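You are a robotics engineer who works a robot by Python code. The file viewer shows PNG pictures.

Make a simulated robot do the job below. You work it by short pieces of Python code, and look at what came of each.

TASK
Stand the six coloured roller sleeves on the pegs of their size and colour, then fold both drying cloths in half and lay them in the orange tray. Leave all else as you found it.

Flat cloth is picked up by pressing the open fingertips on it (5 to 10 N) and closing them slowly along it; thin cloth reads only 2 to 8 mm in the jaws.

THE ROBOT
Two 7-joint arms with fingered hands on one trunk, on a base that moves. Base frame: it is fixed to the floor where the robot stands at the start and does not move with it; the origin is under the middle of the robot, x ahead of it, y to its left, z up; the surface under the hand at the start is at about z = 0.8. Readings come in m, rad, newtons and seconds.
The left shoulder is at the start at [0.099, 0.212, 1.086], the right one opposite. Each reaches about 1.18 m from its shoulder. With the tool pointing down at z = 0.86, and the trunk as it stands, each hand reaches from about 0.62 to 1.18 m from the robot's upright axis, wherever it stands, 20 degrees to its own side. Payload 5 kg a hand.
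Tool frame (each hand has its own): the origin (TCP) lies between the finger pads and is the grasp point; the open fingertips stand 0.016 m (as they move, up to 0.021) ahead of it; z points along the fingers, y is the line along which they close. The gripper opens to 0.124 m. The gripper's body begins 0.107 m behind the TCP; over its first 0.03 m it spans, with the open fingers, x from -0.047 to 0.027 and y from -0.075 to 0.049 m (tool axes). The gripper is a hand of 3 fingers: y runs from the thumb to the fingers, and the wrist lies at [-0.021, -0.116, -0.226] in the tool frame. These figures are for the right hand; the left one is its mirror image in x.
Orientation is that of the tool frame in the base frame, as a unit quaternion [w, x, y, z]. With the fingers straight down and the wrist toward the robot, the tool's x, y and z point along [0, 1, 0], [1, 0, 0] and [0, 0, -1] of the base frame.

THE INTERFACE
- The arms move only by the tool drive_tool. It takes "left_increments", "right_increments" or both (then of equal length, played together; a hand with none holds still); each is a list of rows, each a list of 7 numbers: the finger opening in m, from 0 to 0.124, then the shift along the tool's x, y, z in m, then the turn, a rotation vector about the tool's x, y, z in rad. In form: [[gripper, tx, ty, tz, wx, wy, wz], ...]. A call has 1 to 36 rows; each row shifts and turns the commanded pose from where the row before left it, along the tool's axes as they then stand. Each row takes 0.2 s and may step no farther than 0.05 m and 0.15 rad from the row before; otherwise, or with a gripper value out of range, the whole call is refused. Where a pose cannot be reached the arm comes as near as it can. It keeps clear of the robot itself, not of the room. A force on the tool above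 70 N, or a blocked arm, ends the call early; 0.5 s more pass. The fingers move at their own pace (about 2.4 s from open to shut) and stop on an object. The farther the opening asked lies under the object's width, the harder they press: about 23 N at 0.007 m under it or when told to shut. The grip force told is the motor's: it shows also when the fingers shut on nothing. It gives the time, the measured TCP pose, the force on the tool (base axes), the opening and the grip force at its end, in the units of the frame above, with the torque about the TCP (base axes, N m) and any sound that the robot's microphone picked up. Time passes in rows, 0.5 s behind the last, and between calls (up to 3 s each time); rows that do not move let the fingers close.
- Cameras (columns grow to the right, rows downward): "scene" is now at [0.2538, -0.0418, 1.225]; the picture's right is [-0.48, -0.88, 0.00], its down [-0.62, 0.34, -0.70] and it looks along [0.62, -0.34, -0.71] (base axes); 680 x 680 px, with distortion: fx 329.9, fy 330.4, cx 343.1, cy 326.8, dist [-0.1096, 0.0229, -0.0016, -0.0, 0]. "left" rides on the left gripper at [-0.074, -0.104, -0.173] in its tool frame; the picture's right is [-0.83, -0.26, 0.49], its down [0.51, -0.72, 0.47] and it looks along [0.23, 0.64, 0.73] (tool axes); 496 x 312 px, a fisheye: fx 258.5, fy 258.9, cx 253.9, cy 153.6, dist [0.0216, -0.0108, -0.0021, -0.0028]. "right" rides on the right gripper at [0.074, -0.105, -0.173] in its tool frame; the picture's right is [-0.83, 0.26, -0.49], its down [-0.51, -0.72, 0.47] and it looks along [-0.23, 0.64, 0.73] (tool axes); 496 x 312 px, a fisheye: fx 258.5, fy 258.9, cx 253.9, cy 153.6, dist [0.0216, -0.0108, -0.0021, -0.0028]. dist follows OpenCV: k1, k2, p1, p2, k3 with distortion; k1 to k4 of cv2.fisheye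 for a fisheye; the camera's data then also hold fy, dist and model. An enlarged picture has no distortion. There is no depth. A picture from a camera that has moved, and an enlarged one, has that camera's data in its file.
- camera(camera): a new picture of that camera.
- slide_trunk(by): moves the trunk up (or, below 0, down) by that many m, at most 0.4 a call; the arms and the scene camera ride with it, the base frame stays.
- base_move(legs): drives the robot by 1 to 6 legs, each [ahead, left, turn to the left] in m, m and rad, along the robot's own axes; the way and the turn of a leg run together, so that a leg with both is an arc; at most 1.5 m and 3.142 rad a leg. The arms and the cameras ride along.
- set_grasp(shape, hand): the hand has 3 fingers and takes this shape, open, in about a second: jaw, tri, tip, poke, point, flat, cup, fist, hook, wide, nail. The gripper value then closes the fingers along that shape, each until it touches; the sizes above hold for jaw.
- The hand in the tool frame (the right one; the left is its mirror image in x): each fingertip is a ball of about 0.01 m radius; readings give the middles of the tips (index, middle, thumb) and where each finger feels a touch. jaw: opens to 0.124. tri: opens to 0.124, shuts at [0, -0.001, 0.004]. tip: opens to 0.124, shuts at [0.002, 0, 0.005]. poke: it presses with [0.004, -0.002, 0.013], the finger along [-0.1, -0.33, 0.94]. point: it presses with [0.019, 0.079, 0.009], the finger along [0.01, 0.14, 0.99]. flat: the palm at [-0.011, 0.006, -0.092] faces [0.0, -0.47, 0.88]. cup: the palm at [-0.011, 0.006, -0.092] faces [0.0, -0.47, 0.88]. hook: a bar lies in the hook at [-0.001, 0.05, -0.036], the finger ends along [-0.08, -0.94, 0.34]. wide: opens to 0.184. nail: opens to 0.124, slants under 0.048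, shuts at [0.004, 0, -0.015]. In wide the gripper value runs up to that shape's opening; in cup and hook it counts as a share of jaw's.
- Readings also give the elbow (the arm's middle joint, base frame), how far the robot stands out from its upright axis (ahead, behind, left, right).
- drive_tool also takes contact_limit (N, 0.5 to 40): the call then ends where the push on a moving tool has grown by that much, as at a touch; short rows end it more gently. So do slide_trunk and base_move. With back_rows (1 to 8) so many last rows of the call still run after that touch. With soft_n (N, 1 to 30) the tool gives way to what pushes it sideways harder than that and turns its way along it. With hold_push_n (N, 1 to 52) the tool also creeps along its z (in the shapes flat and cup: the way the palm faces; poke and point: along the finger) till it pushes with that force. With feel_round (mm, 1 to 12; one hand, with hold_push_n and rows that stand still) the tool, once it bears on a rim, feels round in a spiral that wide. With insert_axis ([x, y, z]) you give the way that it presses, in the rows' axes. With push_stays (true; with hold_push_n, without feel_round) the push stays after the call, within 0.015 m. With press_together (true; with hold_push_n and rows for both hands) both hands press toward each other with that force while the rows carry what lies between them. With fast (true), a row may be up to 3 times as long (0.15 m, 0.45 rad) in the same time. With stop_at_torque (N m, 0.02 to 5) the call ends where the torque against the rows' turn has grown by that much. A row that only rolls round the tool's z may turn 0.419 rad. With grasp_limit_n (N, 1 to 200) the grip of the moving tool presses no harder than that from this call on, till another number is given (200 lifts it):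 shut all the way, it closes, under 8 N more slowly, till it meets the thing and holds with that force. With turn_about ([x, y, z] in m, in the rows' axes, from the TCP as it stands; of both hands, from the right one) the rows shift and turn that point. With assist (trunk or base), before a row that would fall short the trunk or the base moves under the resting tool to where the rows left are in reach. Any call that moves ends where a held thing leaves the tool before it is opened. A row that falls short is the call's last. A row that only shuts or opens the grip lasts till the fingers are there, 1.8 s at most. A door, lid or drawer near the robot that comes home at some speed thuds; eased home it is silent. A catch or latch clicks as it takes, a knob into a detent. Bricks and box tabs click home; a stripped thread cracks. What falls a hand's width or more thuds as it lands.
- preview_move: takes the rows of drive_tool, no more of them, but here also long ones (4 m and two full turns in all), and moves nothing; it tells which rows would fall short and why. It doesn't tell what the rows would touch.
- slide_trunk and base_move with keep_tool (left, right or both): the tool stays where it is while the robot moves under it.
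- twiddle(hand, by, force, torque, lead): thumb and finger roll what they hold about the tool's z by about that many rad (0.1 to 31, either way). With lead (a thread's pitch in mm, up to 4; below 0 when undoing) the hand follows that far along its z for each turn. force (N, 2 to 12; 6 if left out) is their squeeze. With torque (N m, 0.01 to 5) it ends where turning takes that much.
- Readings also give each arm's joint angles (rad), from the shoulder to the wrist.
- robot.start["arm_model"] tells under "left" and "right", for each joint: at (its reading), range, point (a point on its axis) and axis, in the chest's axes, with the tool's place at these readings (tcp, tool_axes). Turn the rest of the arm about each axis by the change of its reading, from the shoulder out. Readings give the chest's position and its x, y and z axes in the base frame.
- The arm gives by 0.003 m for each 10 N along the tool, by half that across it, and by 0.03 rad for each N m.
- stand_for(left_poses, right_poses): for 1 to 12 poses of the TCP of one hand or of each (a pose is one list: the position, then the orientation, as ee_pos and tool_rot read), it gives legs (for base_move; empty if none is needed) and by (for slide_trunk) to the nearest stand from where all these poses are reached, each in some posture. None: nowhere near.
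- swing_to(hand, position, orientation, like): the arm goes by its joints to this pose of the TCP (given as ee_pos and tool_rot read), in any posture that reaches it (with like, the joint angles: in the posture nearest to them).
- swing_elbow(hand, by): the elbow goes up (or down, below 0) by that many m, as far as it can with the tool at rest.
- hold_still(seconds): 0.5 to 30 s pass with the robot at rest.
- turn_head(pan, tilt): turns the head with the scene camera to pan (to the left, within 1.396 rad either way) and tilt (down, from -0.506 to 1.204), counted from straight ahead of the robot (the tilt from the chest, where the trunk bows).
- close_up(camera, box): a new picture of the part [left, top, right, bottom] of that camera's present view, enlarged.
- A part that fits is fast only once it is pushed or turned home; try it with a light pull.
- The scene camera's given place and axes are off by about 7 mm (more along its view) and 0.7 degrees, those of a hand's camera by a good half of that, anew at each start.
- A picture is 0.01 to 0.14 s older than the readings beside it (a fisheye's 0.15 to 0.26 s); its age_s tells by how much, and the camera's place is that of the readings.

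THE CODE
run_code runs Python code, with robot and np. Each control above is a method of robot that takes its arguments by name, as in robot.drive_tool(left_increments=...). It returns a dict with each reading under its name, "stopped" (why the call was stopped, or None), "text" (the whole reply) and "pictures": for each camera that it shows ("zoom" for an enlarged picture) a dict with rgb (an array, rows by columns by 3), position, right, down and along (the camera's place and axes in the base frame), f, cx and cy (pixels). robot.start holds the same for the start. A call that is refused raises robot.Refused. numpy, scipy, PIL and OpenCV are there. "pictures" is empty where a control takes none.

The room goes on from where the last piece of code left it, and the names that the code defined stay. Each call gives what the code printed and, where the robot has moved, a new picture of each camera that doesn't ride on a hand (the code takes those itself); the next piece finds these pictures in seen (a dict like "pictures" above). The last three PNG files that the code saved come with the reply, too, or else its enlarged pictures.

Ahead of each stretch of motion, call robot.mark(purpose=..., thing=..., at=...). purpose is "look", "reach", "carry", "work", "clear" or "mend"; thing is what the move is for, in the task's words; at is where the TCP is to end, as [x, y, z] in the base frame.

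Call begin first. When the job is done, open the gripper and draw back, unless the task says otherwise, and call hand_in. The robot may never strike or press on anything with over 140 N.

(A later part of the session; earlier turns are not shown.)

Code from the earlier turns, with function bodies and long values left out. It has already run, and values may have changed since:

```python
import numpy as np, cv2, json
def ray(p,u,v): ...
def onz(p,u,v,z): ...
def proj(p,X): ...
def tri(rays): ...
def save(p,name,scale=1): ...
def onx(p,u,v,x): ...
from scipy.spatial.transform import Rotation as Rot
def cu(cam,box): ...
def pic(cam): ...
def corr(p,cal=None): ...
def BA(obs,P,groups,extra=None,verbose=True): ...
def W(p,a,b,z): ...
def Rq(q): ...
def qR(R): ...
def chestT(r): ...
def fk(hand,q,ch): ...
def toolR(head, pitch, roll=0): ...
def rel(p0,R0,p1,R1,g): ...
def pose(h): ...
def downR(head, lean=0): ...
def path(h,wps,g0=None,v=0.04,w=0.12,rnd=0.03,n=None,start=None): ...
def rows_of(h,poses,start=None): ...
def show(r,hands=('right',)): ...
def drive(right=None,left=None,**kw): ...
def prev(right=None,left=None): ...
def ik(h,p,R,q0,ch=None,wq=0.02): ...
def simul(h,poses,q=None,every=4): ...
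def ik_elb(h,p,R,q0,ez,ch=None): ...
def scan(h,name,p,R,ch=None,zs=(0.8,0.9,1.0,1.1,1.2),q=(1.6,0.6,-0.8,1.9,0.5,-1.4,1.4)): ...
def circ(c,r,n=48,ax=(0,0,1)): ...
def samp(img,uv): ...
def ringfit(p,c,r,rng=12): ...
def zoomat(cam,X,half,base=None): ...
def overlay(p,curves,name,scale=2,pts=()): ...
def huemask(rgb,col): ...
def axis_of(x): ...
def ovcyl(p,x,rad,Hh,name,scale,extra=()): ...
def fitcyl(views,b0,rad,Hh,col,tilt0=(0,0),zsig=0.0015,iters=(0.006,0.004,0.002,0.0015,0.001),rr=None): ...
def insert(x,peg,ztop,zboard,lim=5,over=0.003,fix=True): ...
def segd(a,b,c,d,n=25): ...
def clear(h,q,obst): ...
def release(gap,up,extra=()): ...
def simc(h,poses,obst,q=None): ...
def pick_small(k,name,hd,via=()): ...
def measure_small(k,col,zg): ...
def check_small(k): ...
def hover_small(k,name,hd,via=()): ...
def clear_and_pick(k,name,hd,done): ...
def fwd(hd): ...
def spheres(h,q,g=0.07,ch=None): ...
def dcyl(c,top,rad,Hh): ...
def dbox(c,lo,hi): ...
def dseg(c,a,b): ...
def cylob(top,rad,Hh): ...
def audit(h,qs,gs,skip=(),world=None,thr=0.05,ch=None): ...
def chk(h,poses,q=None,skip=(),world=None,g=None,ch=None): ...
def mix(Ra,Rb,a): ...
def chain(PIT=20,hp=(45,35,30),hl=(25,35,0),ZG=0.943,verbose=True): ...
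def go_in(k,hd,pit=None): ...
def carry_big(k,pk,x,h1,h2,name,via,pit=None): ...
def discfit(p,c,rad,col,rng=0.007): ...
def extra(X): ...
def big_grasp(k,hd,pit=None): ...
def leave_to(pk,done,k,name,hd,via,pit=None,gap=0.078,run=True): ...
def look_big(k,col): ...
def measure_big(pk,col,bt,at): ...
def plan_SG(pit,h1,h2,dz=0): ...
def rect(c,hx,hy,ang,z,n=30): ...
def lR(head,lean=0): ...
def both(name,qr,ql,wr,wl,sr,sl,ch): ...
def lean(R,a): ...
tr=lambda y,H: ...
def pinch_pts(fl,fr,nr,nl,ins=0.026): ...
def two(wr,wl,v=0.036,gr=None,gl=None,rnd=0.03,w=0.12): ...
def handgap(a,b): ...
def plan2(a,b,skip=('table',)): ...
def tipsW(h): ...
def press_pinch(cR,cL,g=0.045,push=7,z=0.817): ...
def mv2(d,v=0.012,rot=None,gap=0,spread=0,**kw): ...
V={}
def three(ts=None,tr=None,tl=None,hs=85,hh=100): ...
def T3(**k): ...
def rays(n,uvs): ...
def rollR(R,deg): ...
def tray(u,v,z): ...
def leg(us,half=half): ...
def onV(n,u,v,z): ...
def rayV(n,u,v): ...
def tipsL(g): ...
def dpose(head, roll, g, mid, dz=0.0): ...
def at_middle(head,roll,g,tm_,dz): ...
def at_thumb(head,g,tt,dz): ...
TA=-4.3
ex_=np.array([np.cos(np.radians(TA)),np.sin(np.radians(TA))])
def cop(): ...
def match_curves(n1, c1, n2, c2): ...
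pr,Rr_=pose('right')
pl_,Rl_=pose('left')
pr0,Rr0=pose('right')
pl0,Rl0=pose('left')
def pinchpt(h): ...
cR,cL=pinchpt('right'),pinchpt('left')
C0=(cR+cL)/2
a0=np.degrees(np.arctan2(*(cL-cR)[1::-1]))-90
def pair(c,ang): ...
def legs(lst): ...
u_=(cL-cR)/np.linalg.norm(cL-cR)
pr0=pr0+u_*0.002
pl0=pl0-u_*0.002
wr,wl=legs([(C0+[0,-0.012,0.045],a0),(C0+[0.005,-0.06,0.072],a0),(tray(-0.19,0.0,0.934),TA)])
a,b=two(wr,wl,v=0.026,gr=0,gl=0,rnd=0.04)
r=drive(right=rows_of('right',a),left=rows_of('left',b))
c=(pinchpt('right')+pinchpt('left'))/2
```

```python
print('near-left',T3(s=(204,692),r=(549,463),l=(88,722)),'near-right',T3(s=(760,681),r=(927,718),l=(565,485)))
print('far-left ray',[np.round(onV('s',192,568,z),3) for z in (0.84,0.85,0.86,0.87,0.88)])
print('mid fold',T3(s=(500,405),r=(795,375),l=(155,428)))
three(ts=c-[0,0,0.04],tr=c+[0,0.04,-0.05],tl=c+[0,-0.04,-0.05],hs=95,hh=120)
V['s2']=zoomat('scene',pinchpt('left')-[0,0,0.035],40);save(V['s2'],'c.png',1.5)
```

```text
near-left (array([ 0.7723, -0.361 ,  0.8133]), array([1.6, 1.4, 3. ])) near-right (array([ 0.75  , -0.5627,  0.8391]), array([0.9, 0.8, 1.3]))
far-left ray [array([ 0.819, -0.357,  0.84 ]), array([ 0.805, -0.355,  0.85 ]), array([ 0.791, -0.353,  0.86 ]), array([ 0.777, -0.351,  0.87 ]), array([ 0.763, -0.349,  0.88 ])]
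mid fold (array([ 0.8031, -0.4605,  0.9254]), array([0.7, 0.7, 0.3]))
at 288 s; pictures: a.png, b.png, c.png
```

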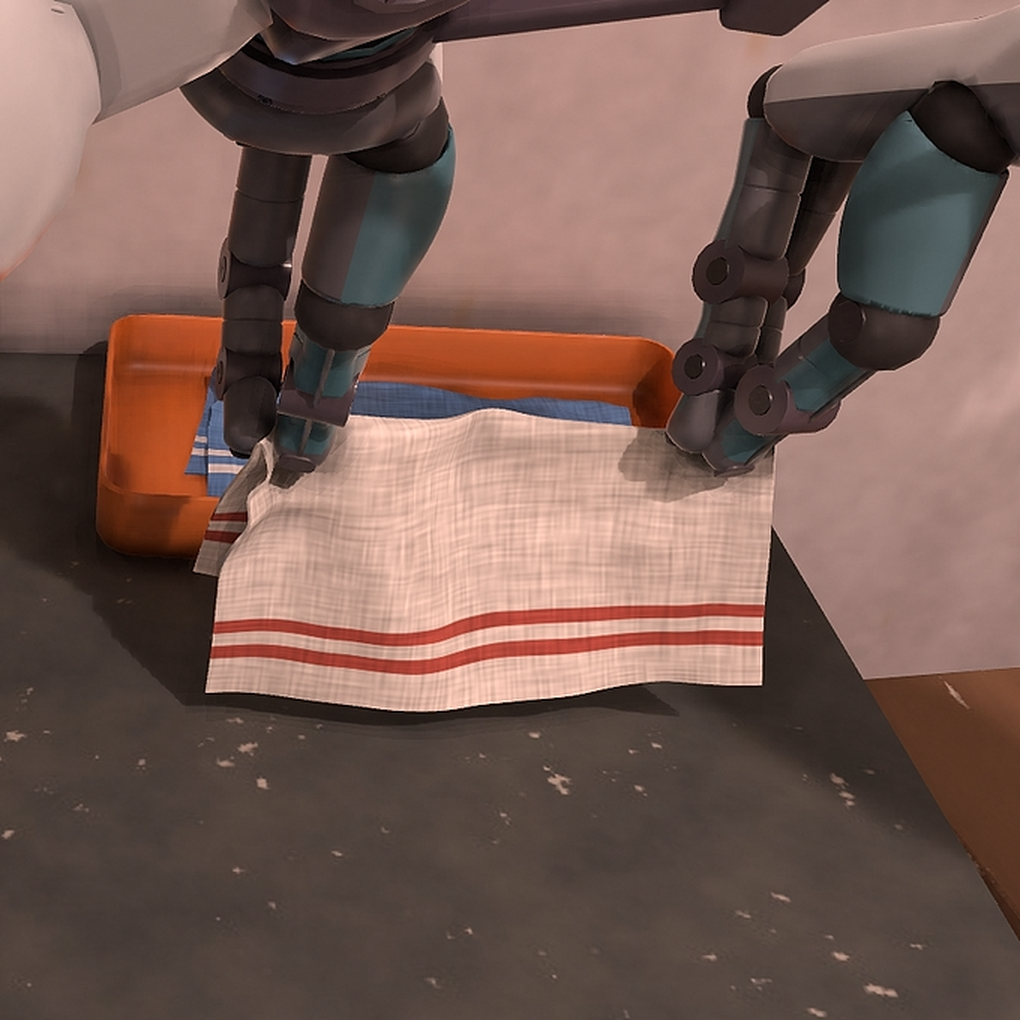

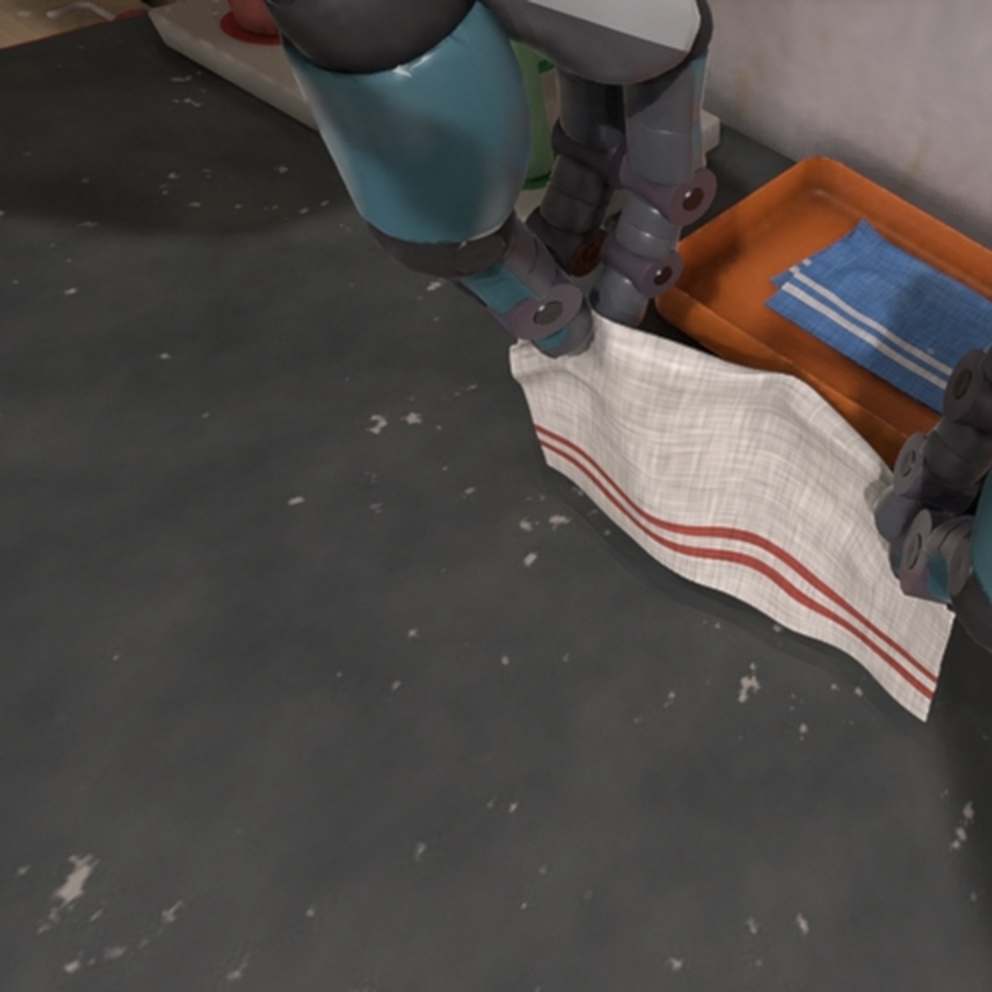

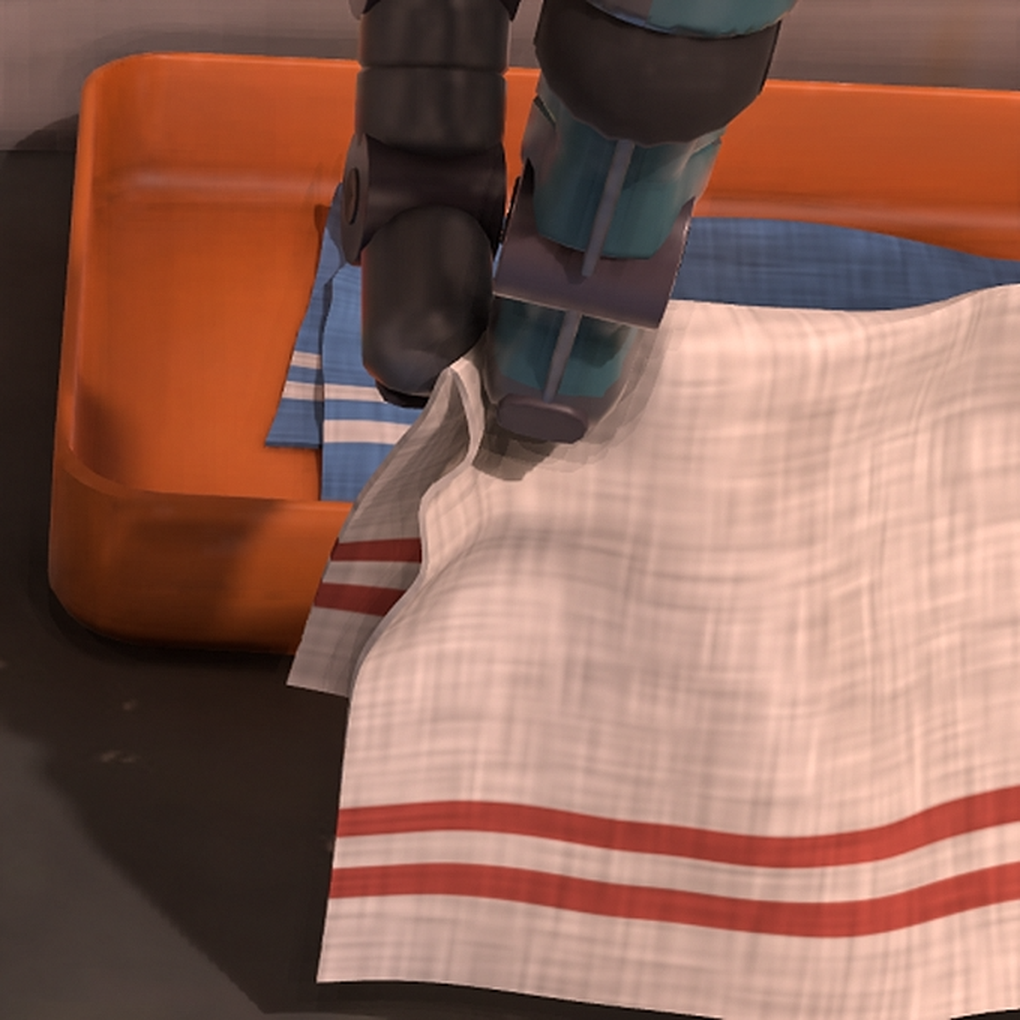

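```python
prA,RrA=pose('right');plA,RlA=pose('left');cRA=pinchpt('right');cLA=pinchpt('left')
axx=np.array([*ex_,0])
def tipped(phi,cR):
    Q=Rot.from_rotvec(-np.radians(phi)*axx).as_matrix();cR=np.array(cR,float)
    return (cR+Q@(prA-cRA),Q@RrA,0),(cR+Q@(plA-cRA),Q@RlA,0)
cT=cRA+[-0.005,0.035,0.115]
ps=[tipped(ph,cRA+(cT-cRA)*f) for ph,f in[(10,0.3),(22,0.55),(36,0.8),(52,1)]]
a,b=two([p[0] for p in ps],[p[1] for p in ps],v=0.02,w=0.09,gr=0,gl=0,rnd=0.02)
print(len(a),'spacing',[round(np.linalg.norm(x[0]-y[0]),4) for x,y in zip(a,b)]);plan2(a,b)
print([np.round(y[0][2],3) for y in b])
```

```text
14 spacing [np.float64(0.1468), np.float64(0.1465), np.float64(0.1464), np.float64(0.1462), np.float64(0.1461), np.float64(0.1462), np.float64(0.146), np.float64(0.1459), np.float64(0.146), np.float64(0.1457), np.float64(0.1456), np.float64(0.1461), np.float64(0.1467), np.float64(0.1469)]
  near: {} | joint margin 0.24 j1 | max step 0.08 | q [ 2.73  0.68 -1.86  1.84  1.25 -1.65  0.72] elb [ 0.44 -0.77  1.27]
  near: {} | joint margin 0.26 j6 | max step 0.07 | q [ 1.55  0.46 -0.79  1.93  0.89 -1.11  1.33] elb [0.47 0.12 0.84]
  between hands (0.018, 'cam', 'cam', 4)
every row is in reach
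left fingertips at the last pose, as now bent (base frame): [[0.78, -0.417, 0.938], [0.769, -0.4, 0.917], [0.763, -0.41, 0.933]]
right fingertips at the last pose, as now bent (base frame): [[0.762, -0.486, 1.044], [0.771, -0.506, 1.055], [0.757, -0.494, 1.052]]
[np.float64(0.935), np.float64(0.937), np.float64(0.94), np.float64(0.942), np.float64(0.943), np.float64(0.942), np.float64(0.941), np.float64(0.94), np.float64(0.939), np.float64(0.937), np.float64(0.935), np.float64(0.934), np.float64(0.933), np.float64(0.932)]
at 288 s; pictures: scene
```

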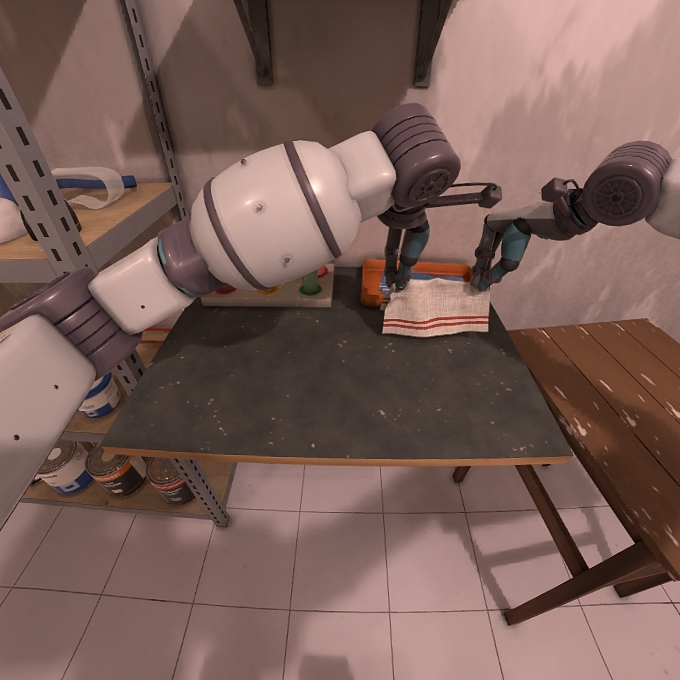

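```python
for phi,dz,dy in[(52,0.115,0.035),(45,0.125,0.03),(42,0.135,0.03),(45,0.15,0.03)]:
    cT=cRA+[-0.005,dy,dz]
    ps=[tipped(phi*k,cRA+(cT-cRA)*f) for k,f in[(0.2,0.3),(0.43,0.55),(0.7,0.8),(1,1)]]
    a,b=two([p[0] for p in ps],[p[1] for p in ps],v=0.02,w=0.09,gr=0,gl=0,rnd=0.02)
    print(phi,dz);chk('right',a);chk('left',b)
```

```text
52 0.115
  near: {} | joint margin 0.24 j1 | max step 0.08 | q [ 2.73  0.68 -1.86  1.84  1.25 -1.65  0.72] elb [ 0.44 -0.77  1.27]
  near: {'table': (-0.008, 'elbow', 14)} | joint margin 0.26 j6 | max step 0.07 | q [ 1.55  0.46 -0.79  1.93  0.89 -1.11  1.33] elb [0.47 0.12 0.84]
45 0.125
  near: {} | joint margin 0.24 j1 | max step 0.08 | q [ 2.73  0.74 -1.81  1.84  1.3  -1.59  0.72] elb [ 0.43 -0.79  1.26]
  near: {'table': (0.007, 'elbow', 13)} | joint margin 0.26 j6 | max step 0.06 | q [ 1.64  0.46 -0.81  1.92  0.91 -1.24  1.32] elb [0.49 0.12 0.87]
42 0.135
  near: {'wshelf': (0.047, 'wrist', 13)} | joint margin 0.24 j1 | max step 0.08 | q [ 2.73  0.75 -1.79  1.83  1.33 -1.57  0.72] elb [ 0.42 -0.8   1.26]
  near: {'table': (0.021, 'elbow', 13)} | joint margin 0.26 j6 | max step 0.06 | q [ 1.69  0.45 -0.82  1.92  0.92 -1.3   1.31] elb [0.5  0.11 0.89]
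45 0.15
  near: {'wshelf': (0.038, 'wrist', 13)} | joint margin 0.22 j1 | max step 0.09 | q [ 2.75  0.73 -1.8   1.81  1.33 -1.6   0.69] elb [ 0.43 -0.79  1.27]
  near: {'table': (0.014, 'elbow', 13)} | joint margin 0.26 j6 | max step 0.06 | q [ 1.68  0.44 -0.8   1.92  0.93 -1.27  1.32] elb [0.5  0.11 0.88]
at 288 s; pictures: none, as the robot has not moved
```

```python
for phi,dx,dy,dz in[(50,-0.08,0.03,0.125),(50,-0.08,0.08,0.125),(50,-0.05,0.12,0.125),(46,-0.10,0.05,0.13),(46,-0.07,0.10,0.13)]:
    cT=cRA+[dx,dy,dz]
    ps=[tipped(phi*k,cRA+(cT-cRA)*f) for k,f in[(0.2,0.3),(0.43,0.55),(0.7,0.8),(1,1)]]
    a,b=two([p[0] for p in ps],[p[1] for p in ps],v=0.022,w=0.09,gr=0,gl=0,rnd=0.02)
    print(phi,dx,dy,dz,len(a));chk('right',a);chk('left',b)
```

```text
50 -0.08 0.03 0.125 13
  near: {} | joint margin 0.20 j1 | max step 0.10 | q [ 2.77  0.77 -1.81  2.03  1.31 -1.71  0.81] elb [ 0.41 -0.8   1.27]
  near: {'table': (0.004, 'elbow', 13)} | joint margin 0.26 j6 | max step 0.07 | q [ 1.54  0.49 -0.8   2.12  0.83 -1.23  1.46] elb [0.46 0.13 0.83]
50 -0.08 0.08 0.125 13
  near: {} | joint margin 0.20 j1 | max step 0.09 | q [ 2.77  0.67 -1.81  2.    1.34 -1.72  0.88] elb [ 0.44 -0.76  1.29]
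  near: {'table': (0.048, 'elbow', 10)} | joint margin 0.26 j6 | max step 0.07 | q [ 1.51  0.59 -0.75  2.15  0.92 -1.19  1.41] elb [0.43 0.18 0.84]
50 -0.05 0.12 0.125 14
  near: {} | joint margin 0.21 j1 | max step 0.08 | q [ 2.76  0.56 -1.82  1.89  1.35 -1.7   0.88] elb [ 0.46 -0.72  1.3 ]
  near: {} | joint margin 0.26 j6 | max step 0.07 | q [ 1.51  0.65 -0.71  2.09  1.01 -1.14  1.31] elb [0.42 0.2  0.85]
46 -0.1 0.05 0.13 13
  near: {} | joint margin 0.19 j1 | max step 0.09 | q [ 2.78  0.78 -1.78  2.07  1.36 -1.7   0.87] elb [ 0.41 -0.81  1.28]
  near: {'table': (0.028, 'elbow', 12)} | joint margin 0.26 j6 | max step 0.06 | q [ 1.57  0.54 -0.79  2.18  0.88 -1.31  1.46] elb [0.46 0.15 0.85]
46 -0.07 0.1 0.13 13
  near: {} | joint margin 0.20 j1 | max step 0.09 | q [ 2.77  0.65 -1.79  1.97  1.37 -1.68  0.9 ] elb [ 0.44 -0.76  1.29]
  near: {} | joint margin 0.26 j6 | max step 0.06 | q [ 1.56  0.63 -0.74  2.13  0.98 -1.24  1.36] elb [0.44 0.19 0.86]
at 288 s; pictures: none, as the robot has not moved
```

```python
phi=49;cT=cRA+[-0.06,0.11,0.125]
ps=[tipped(phi*k,cRA+(cT-cRA)*f) for k,f in[(0.18,0.3),(0.4,0.55),(0.68,0.8),(1,1)]]
a,b=two([p[0] for p in ps],[p[1] for p in ps],v=0.02,w=0.08,gr=0,gl=0,rnd=0.02)
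print(len(a),[round(np.linalg.norm(x[0]-y[0]),4) for x,y in zip(a,b)]);chk('right',a);chk('left',b);handgap(a,b)
robot.mark(purpose="mend",thing="white drying cloth",at=np.round(ps[-1][1][0],3).tolist())
r=drive(right=rows_of('right',a),left=rows_of('left',b));print(pinchpt('right'),pinchpt('left'))
c=(pinchpt('right')+pinchpt('left'))/2
three(ts=c-[0,0.02,0.04],tr=c+[0,0.0,-0.07],tl=c+[0,-0.03,-0.05],hs=120,hh=140)
```

```text
15 [np.float64(0.1472), np.float64(0.1482), np.float64(0.1497), np.float64(0.1506), np.float64(0.1502), np.float64(0.1492), np.float64(0.148), np.float64(0.1471), np.float64(0.1469), np.float64(0.1464), np.float64(0.1457), np.float64(0.1457), np.float64(0.1462), np.float64(0.1467), np.float64(0.1469)]
  near: {} | joint margin 0.21 j1 | max step 0.08 | q [ 2.76  0.6  -1.81  1.93  1.35 -1.69  0.89] elb [ 0.45 -0.74  1.29]
  near: {} | joint margin 0.26 j6 | max step 0.06 | q [ 1.52  0.64 -0.72  2.11  0.99 -1.17  1.34] elb [0.43 0.2  0.85]
  between hands (0.019, 'cam', 'cam', 12)
t 290.9 stopped: None
right pos [0.7127, -0.4166, 1.0597] rot [0.153, 0.621, 0.731, -0.238] F [-0.9, 0.2, 0.2] gap 0.0 grip 22.9 elbow [0.4644, -0.7399, 1.2797] q [2.695, 0.607, -1.738, 1.937, 1.314, -1.747, 0.887]
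left pos [0.7124, -0.3256, 0.949] rot [0.275, 0.669, 0.622, -0.301] F [-0.3, 0.1, -0.1] gap 0.0001 grip 22.8 elbow [0.4255, 0.1952, 0.8543] q [1.51, 0.639, -0.721, 2.114, 0.981, -1.175, 1.344]
   left joints allow a turn about the tool's z of : [4.014, -1.92]
   right joints allow a turn about the tool's z of : [1.222, -2.793]
[ 0.7061 -0.4198  1.0602] [ 0.7146 -0.3285  0.9463]
at 291 s; pictures: scene, a.png, b.png, c.png
```

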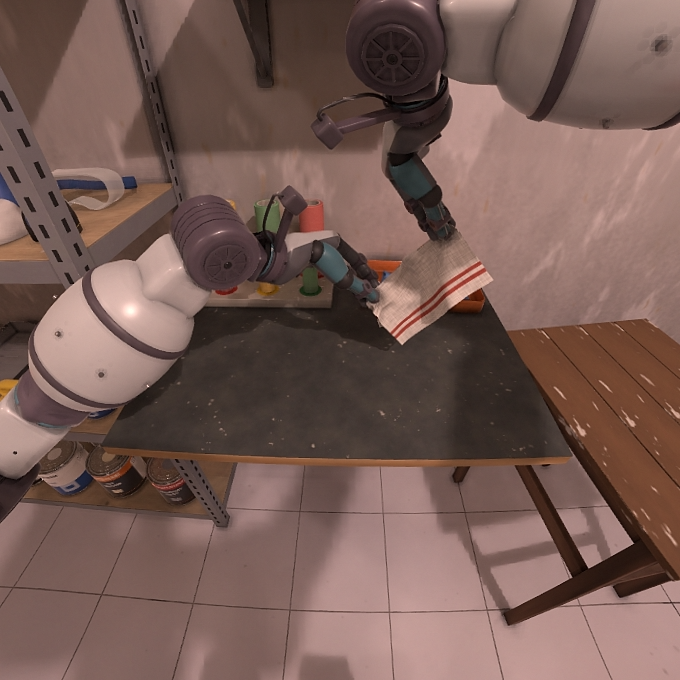

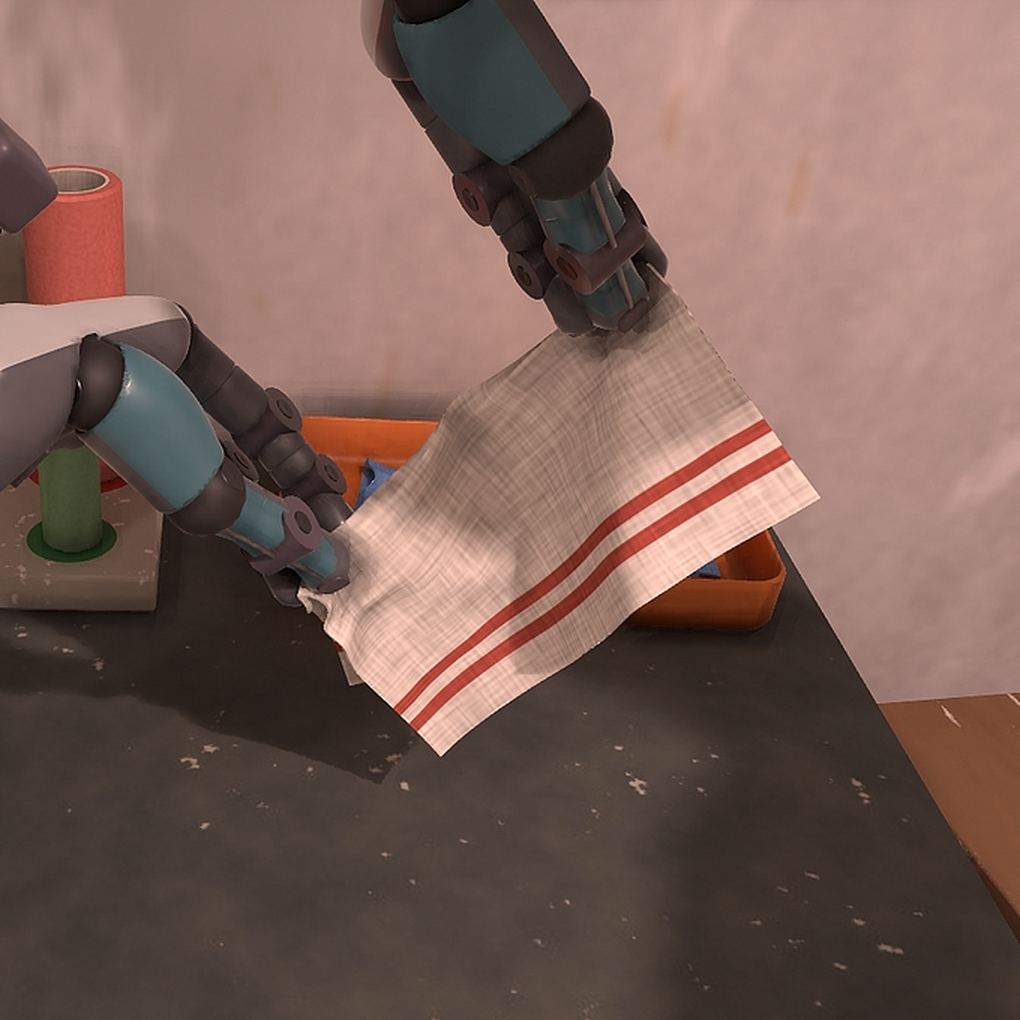

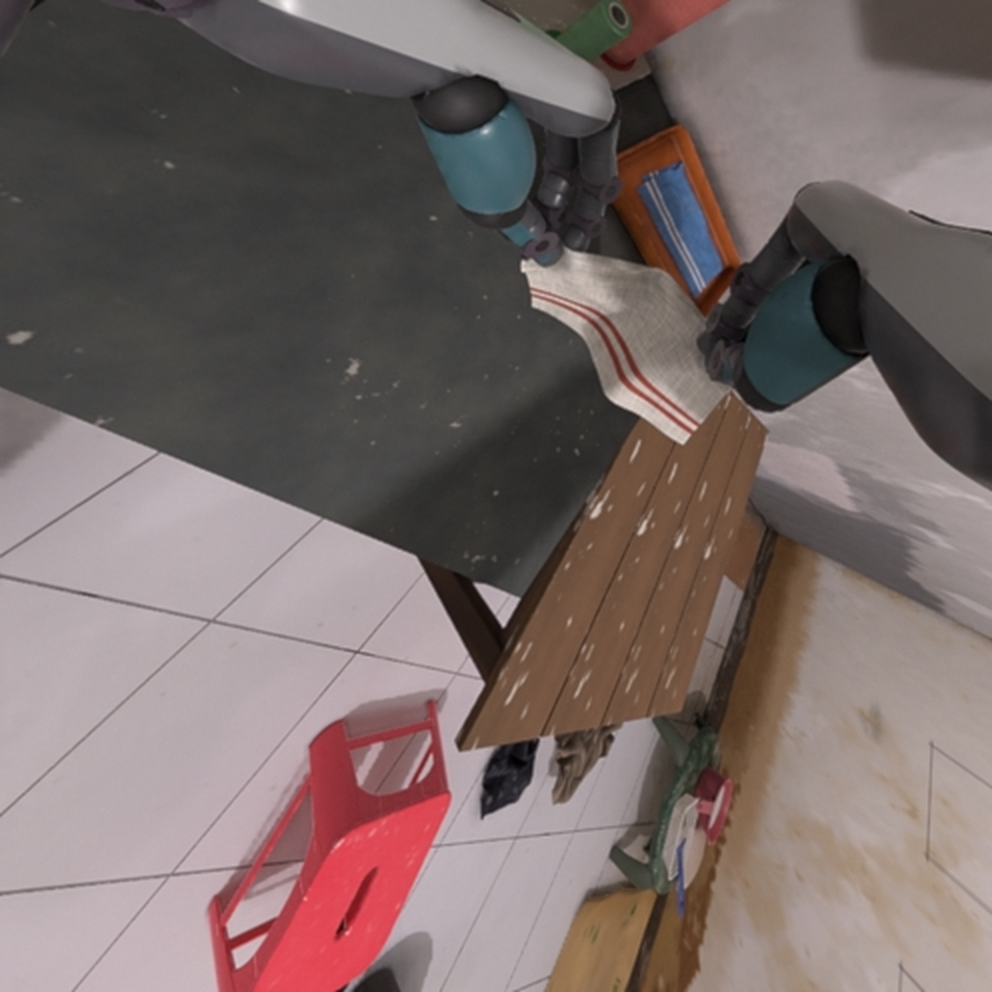

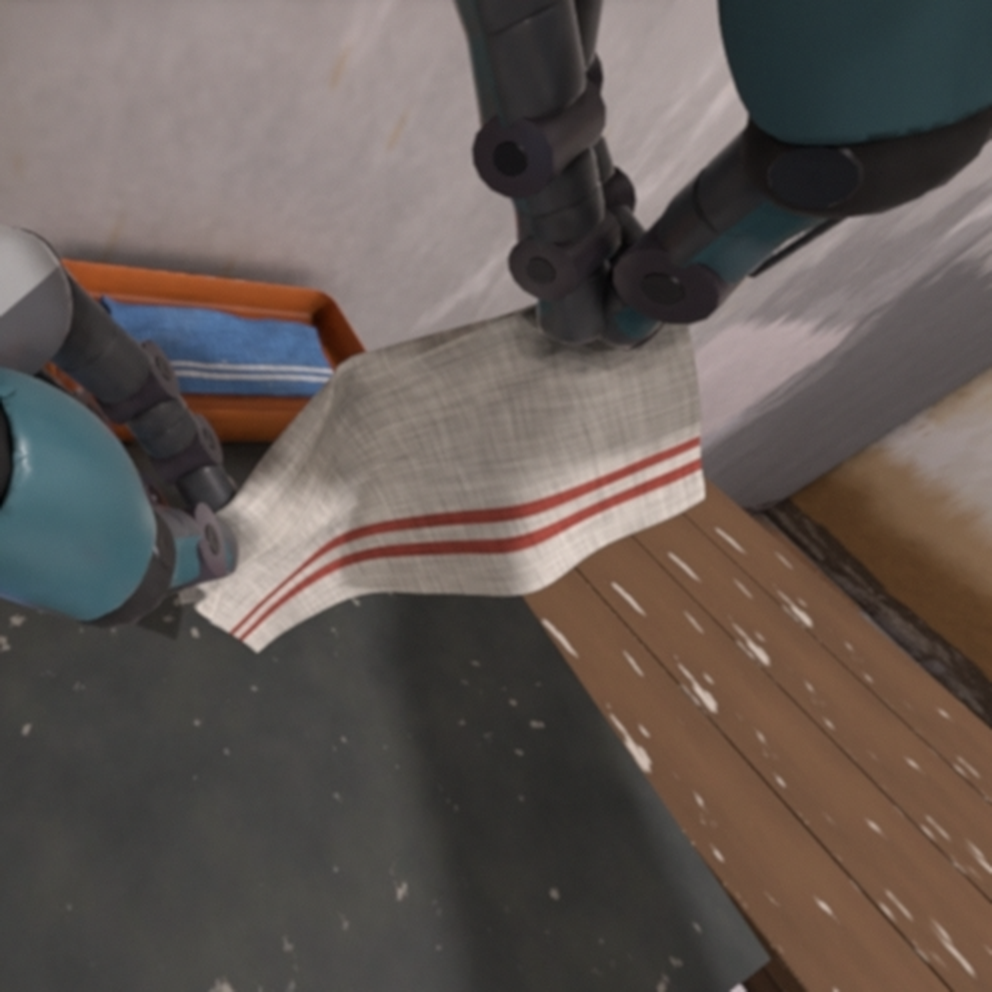

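```python
gO=0.07
r=drive(left=[[gO,0,0,0,0,0,0],[gO,0,0,-0.004,0,0,0],[gO,0,0,-0.006,0,0,0],[gO,0,0,-0.004,0,0,0]]+[[gO,0,0,0,0,0,0]]*3)
c=(pinchpt('right')+pinchpt('left'))/2
three(ts=c-[0,0.02,0.05],tr=c+[0,0.03,-0.09],tl=c+[0,-0.0,-0.08],hs=120,hh=110)
```

```text
t 293.9 stopped: None
left pos [0.712, -0.3148, 0.9573] rot [0.275, 0.669, 0.622, -0.301] F [-0.2, -0.8, -0.3] gap 0.071 grip 0.0 elbow [0.4241, 0.1998, 0.8594] q [1.517, 0.653, -0.705, 2.115, 1.009, -1.18, 1.333]
   left_mean force : [0.01, -0.04, 0.11]
   right_mean force : [-0.2, -0.16, -0.42]
   left joints allow a turn about the tool's z of : [4.014, -1.92]
at 294 s; pictures: scene, a.png, b.png, c.png
```

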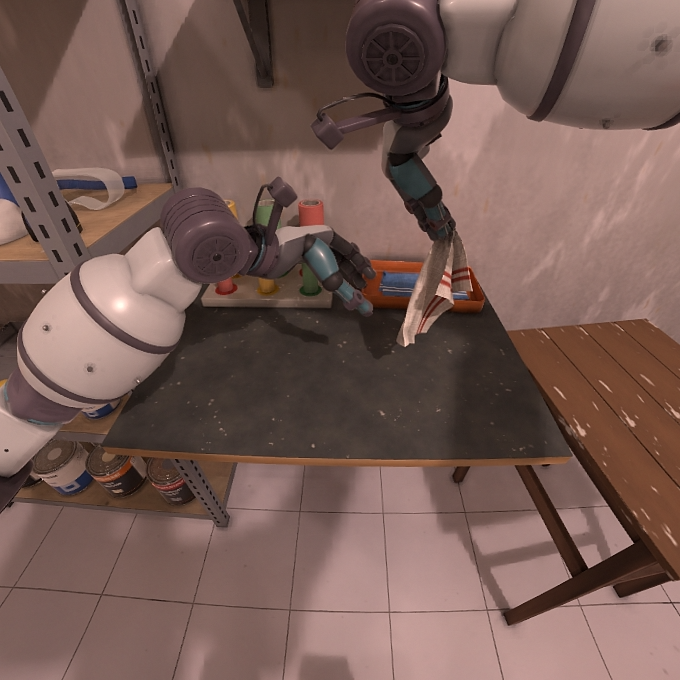

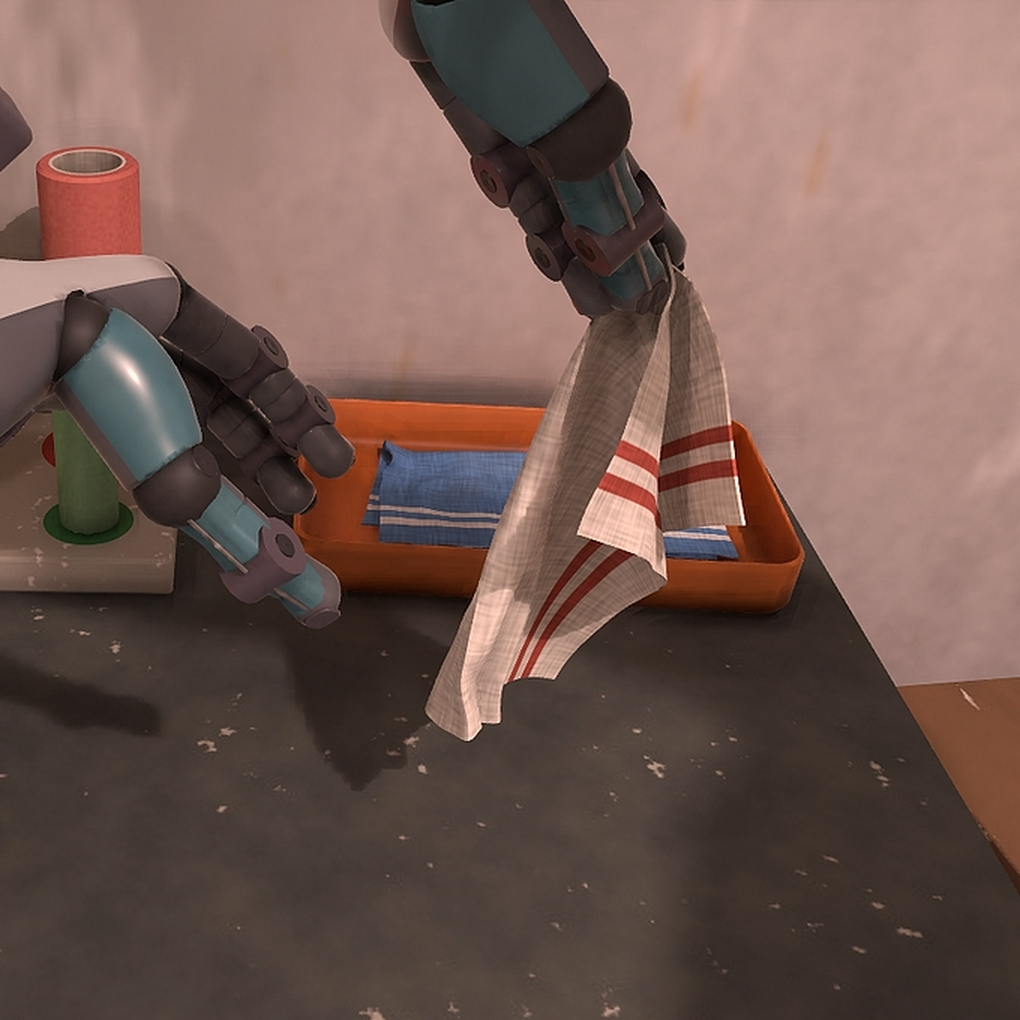

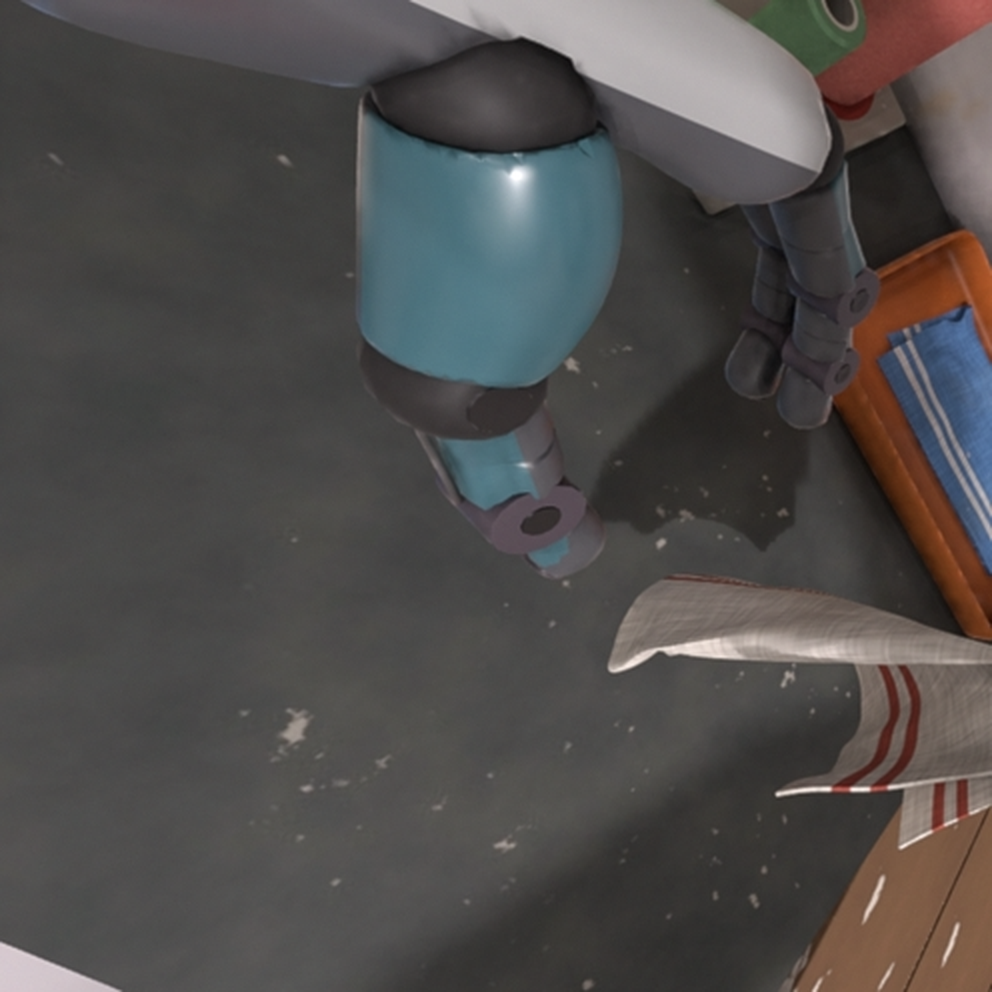

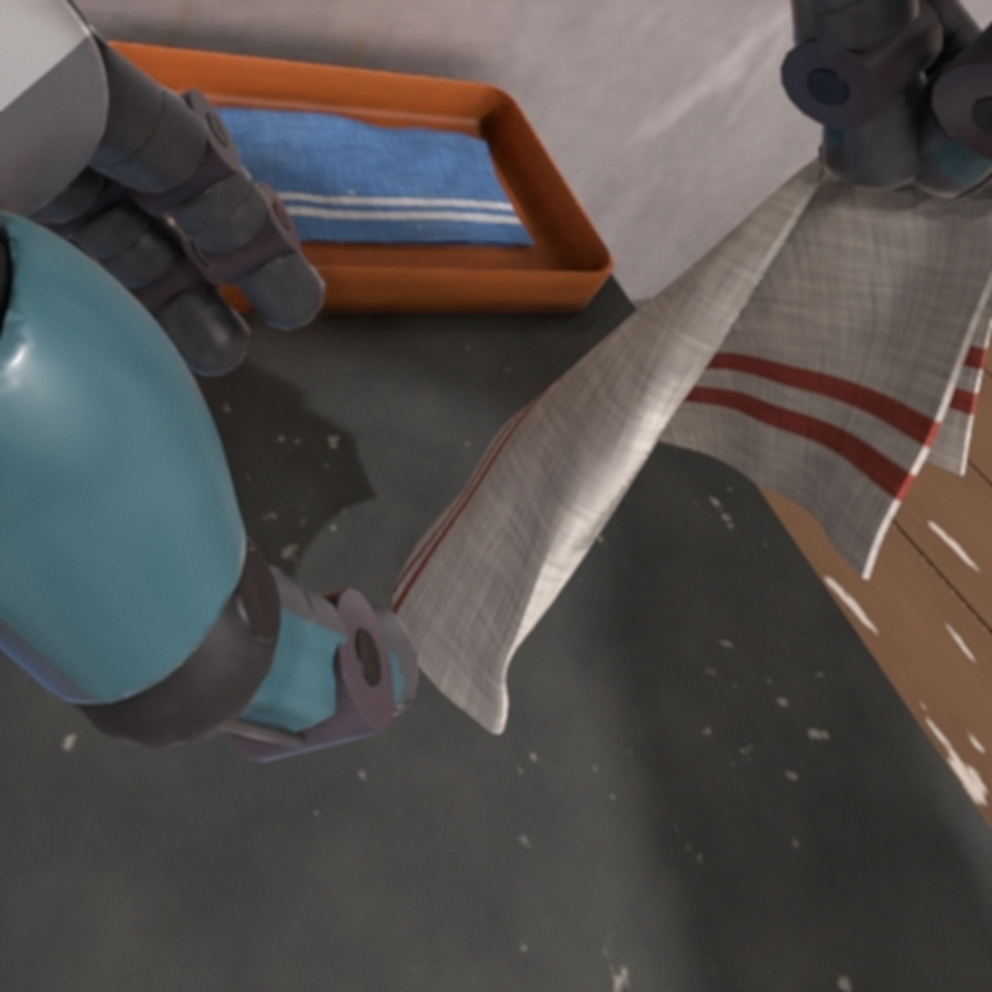

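```python
cR=pinchpt('right')
three(ts=cR-[0,-0.01,0.11],tr=cR-[0,-0.01,0.12],tl=cR-[0,-0.01,0.13],hs=95,hh=100)
```

```text
at 297 s; pictures: a.png, b.png, c.png
```

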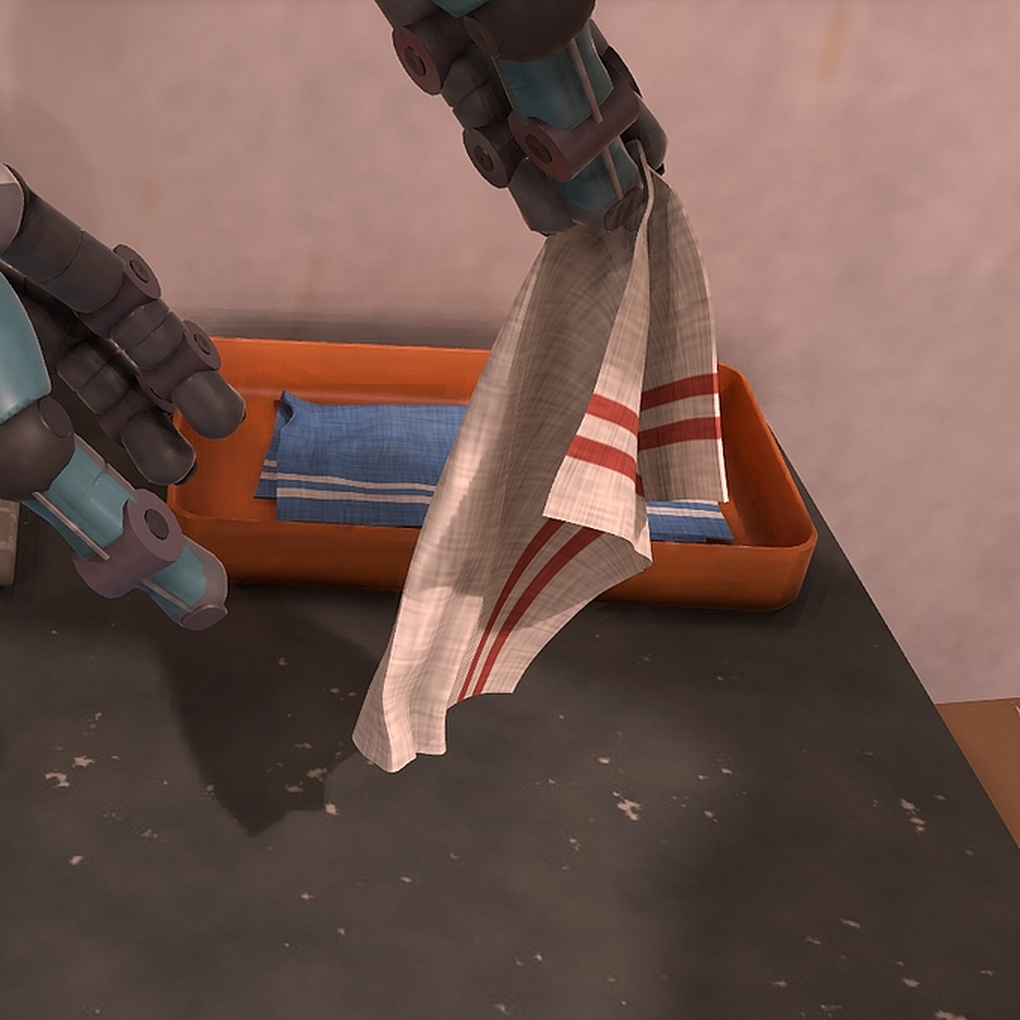

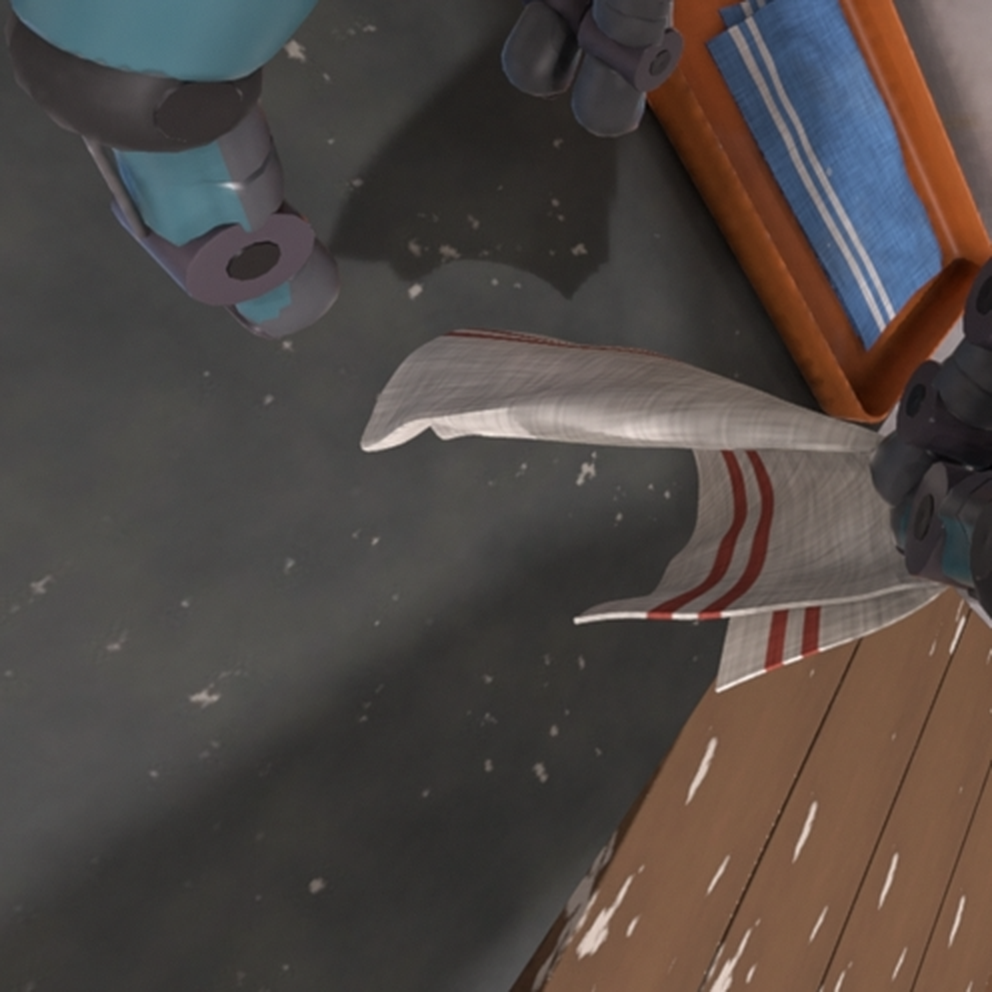

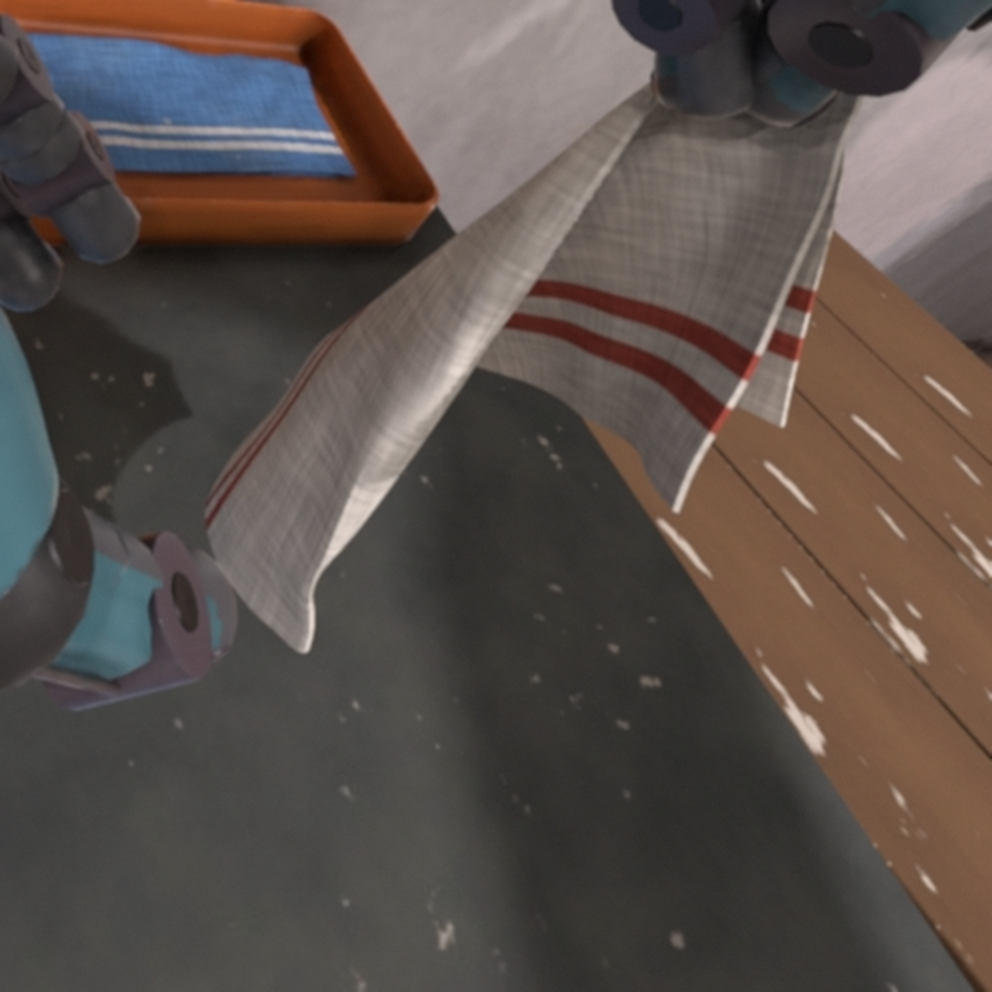

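```python
X=T3(s=(393,771),r=(365,449),l=(305,652));print('fold end',X)
print('near-right',T3(s=(542,514),r=(574,621),l=(677,512)),'far-right',T3(s=(727,501),r=(717,691),l=(783,427)))
Xf=X[0]
three(ts=Xf+[0.03,-0.01,0.01],tr=Xf+[0.02,0.0,0.0],tl=Xf+[0.02,0,0.0],hs=40,hh=45)
```

```text
fold end (array([ 0.6689, -0.3832,  0.8794]), array([0.7, 0.7, 0.5]))
near-right (array([ 0.6503, -0.4066,  0.9892]), array([1. , 0.6, 0.9])) far-right (array([ 0.6621, -0.4606,  0.9859]), array([0.9, 0.7, 0.8]))
at 300 s; pictures: a.png, b.png, c.png
```

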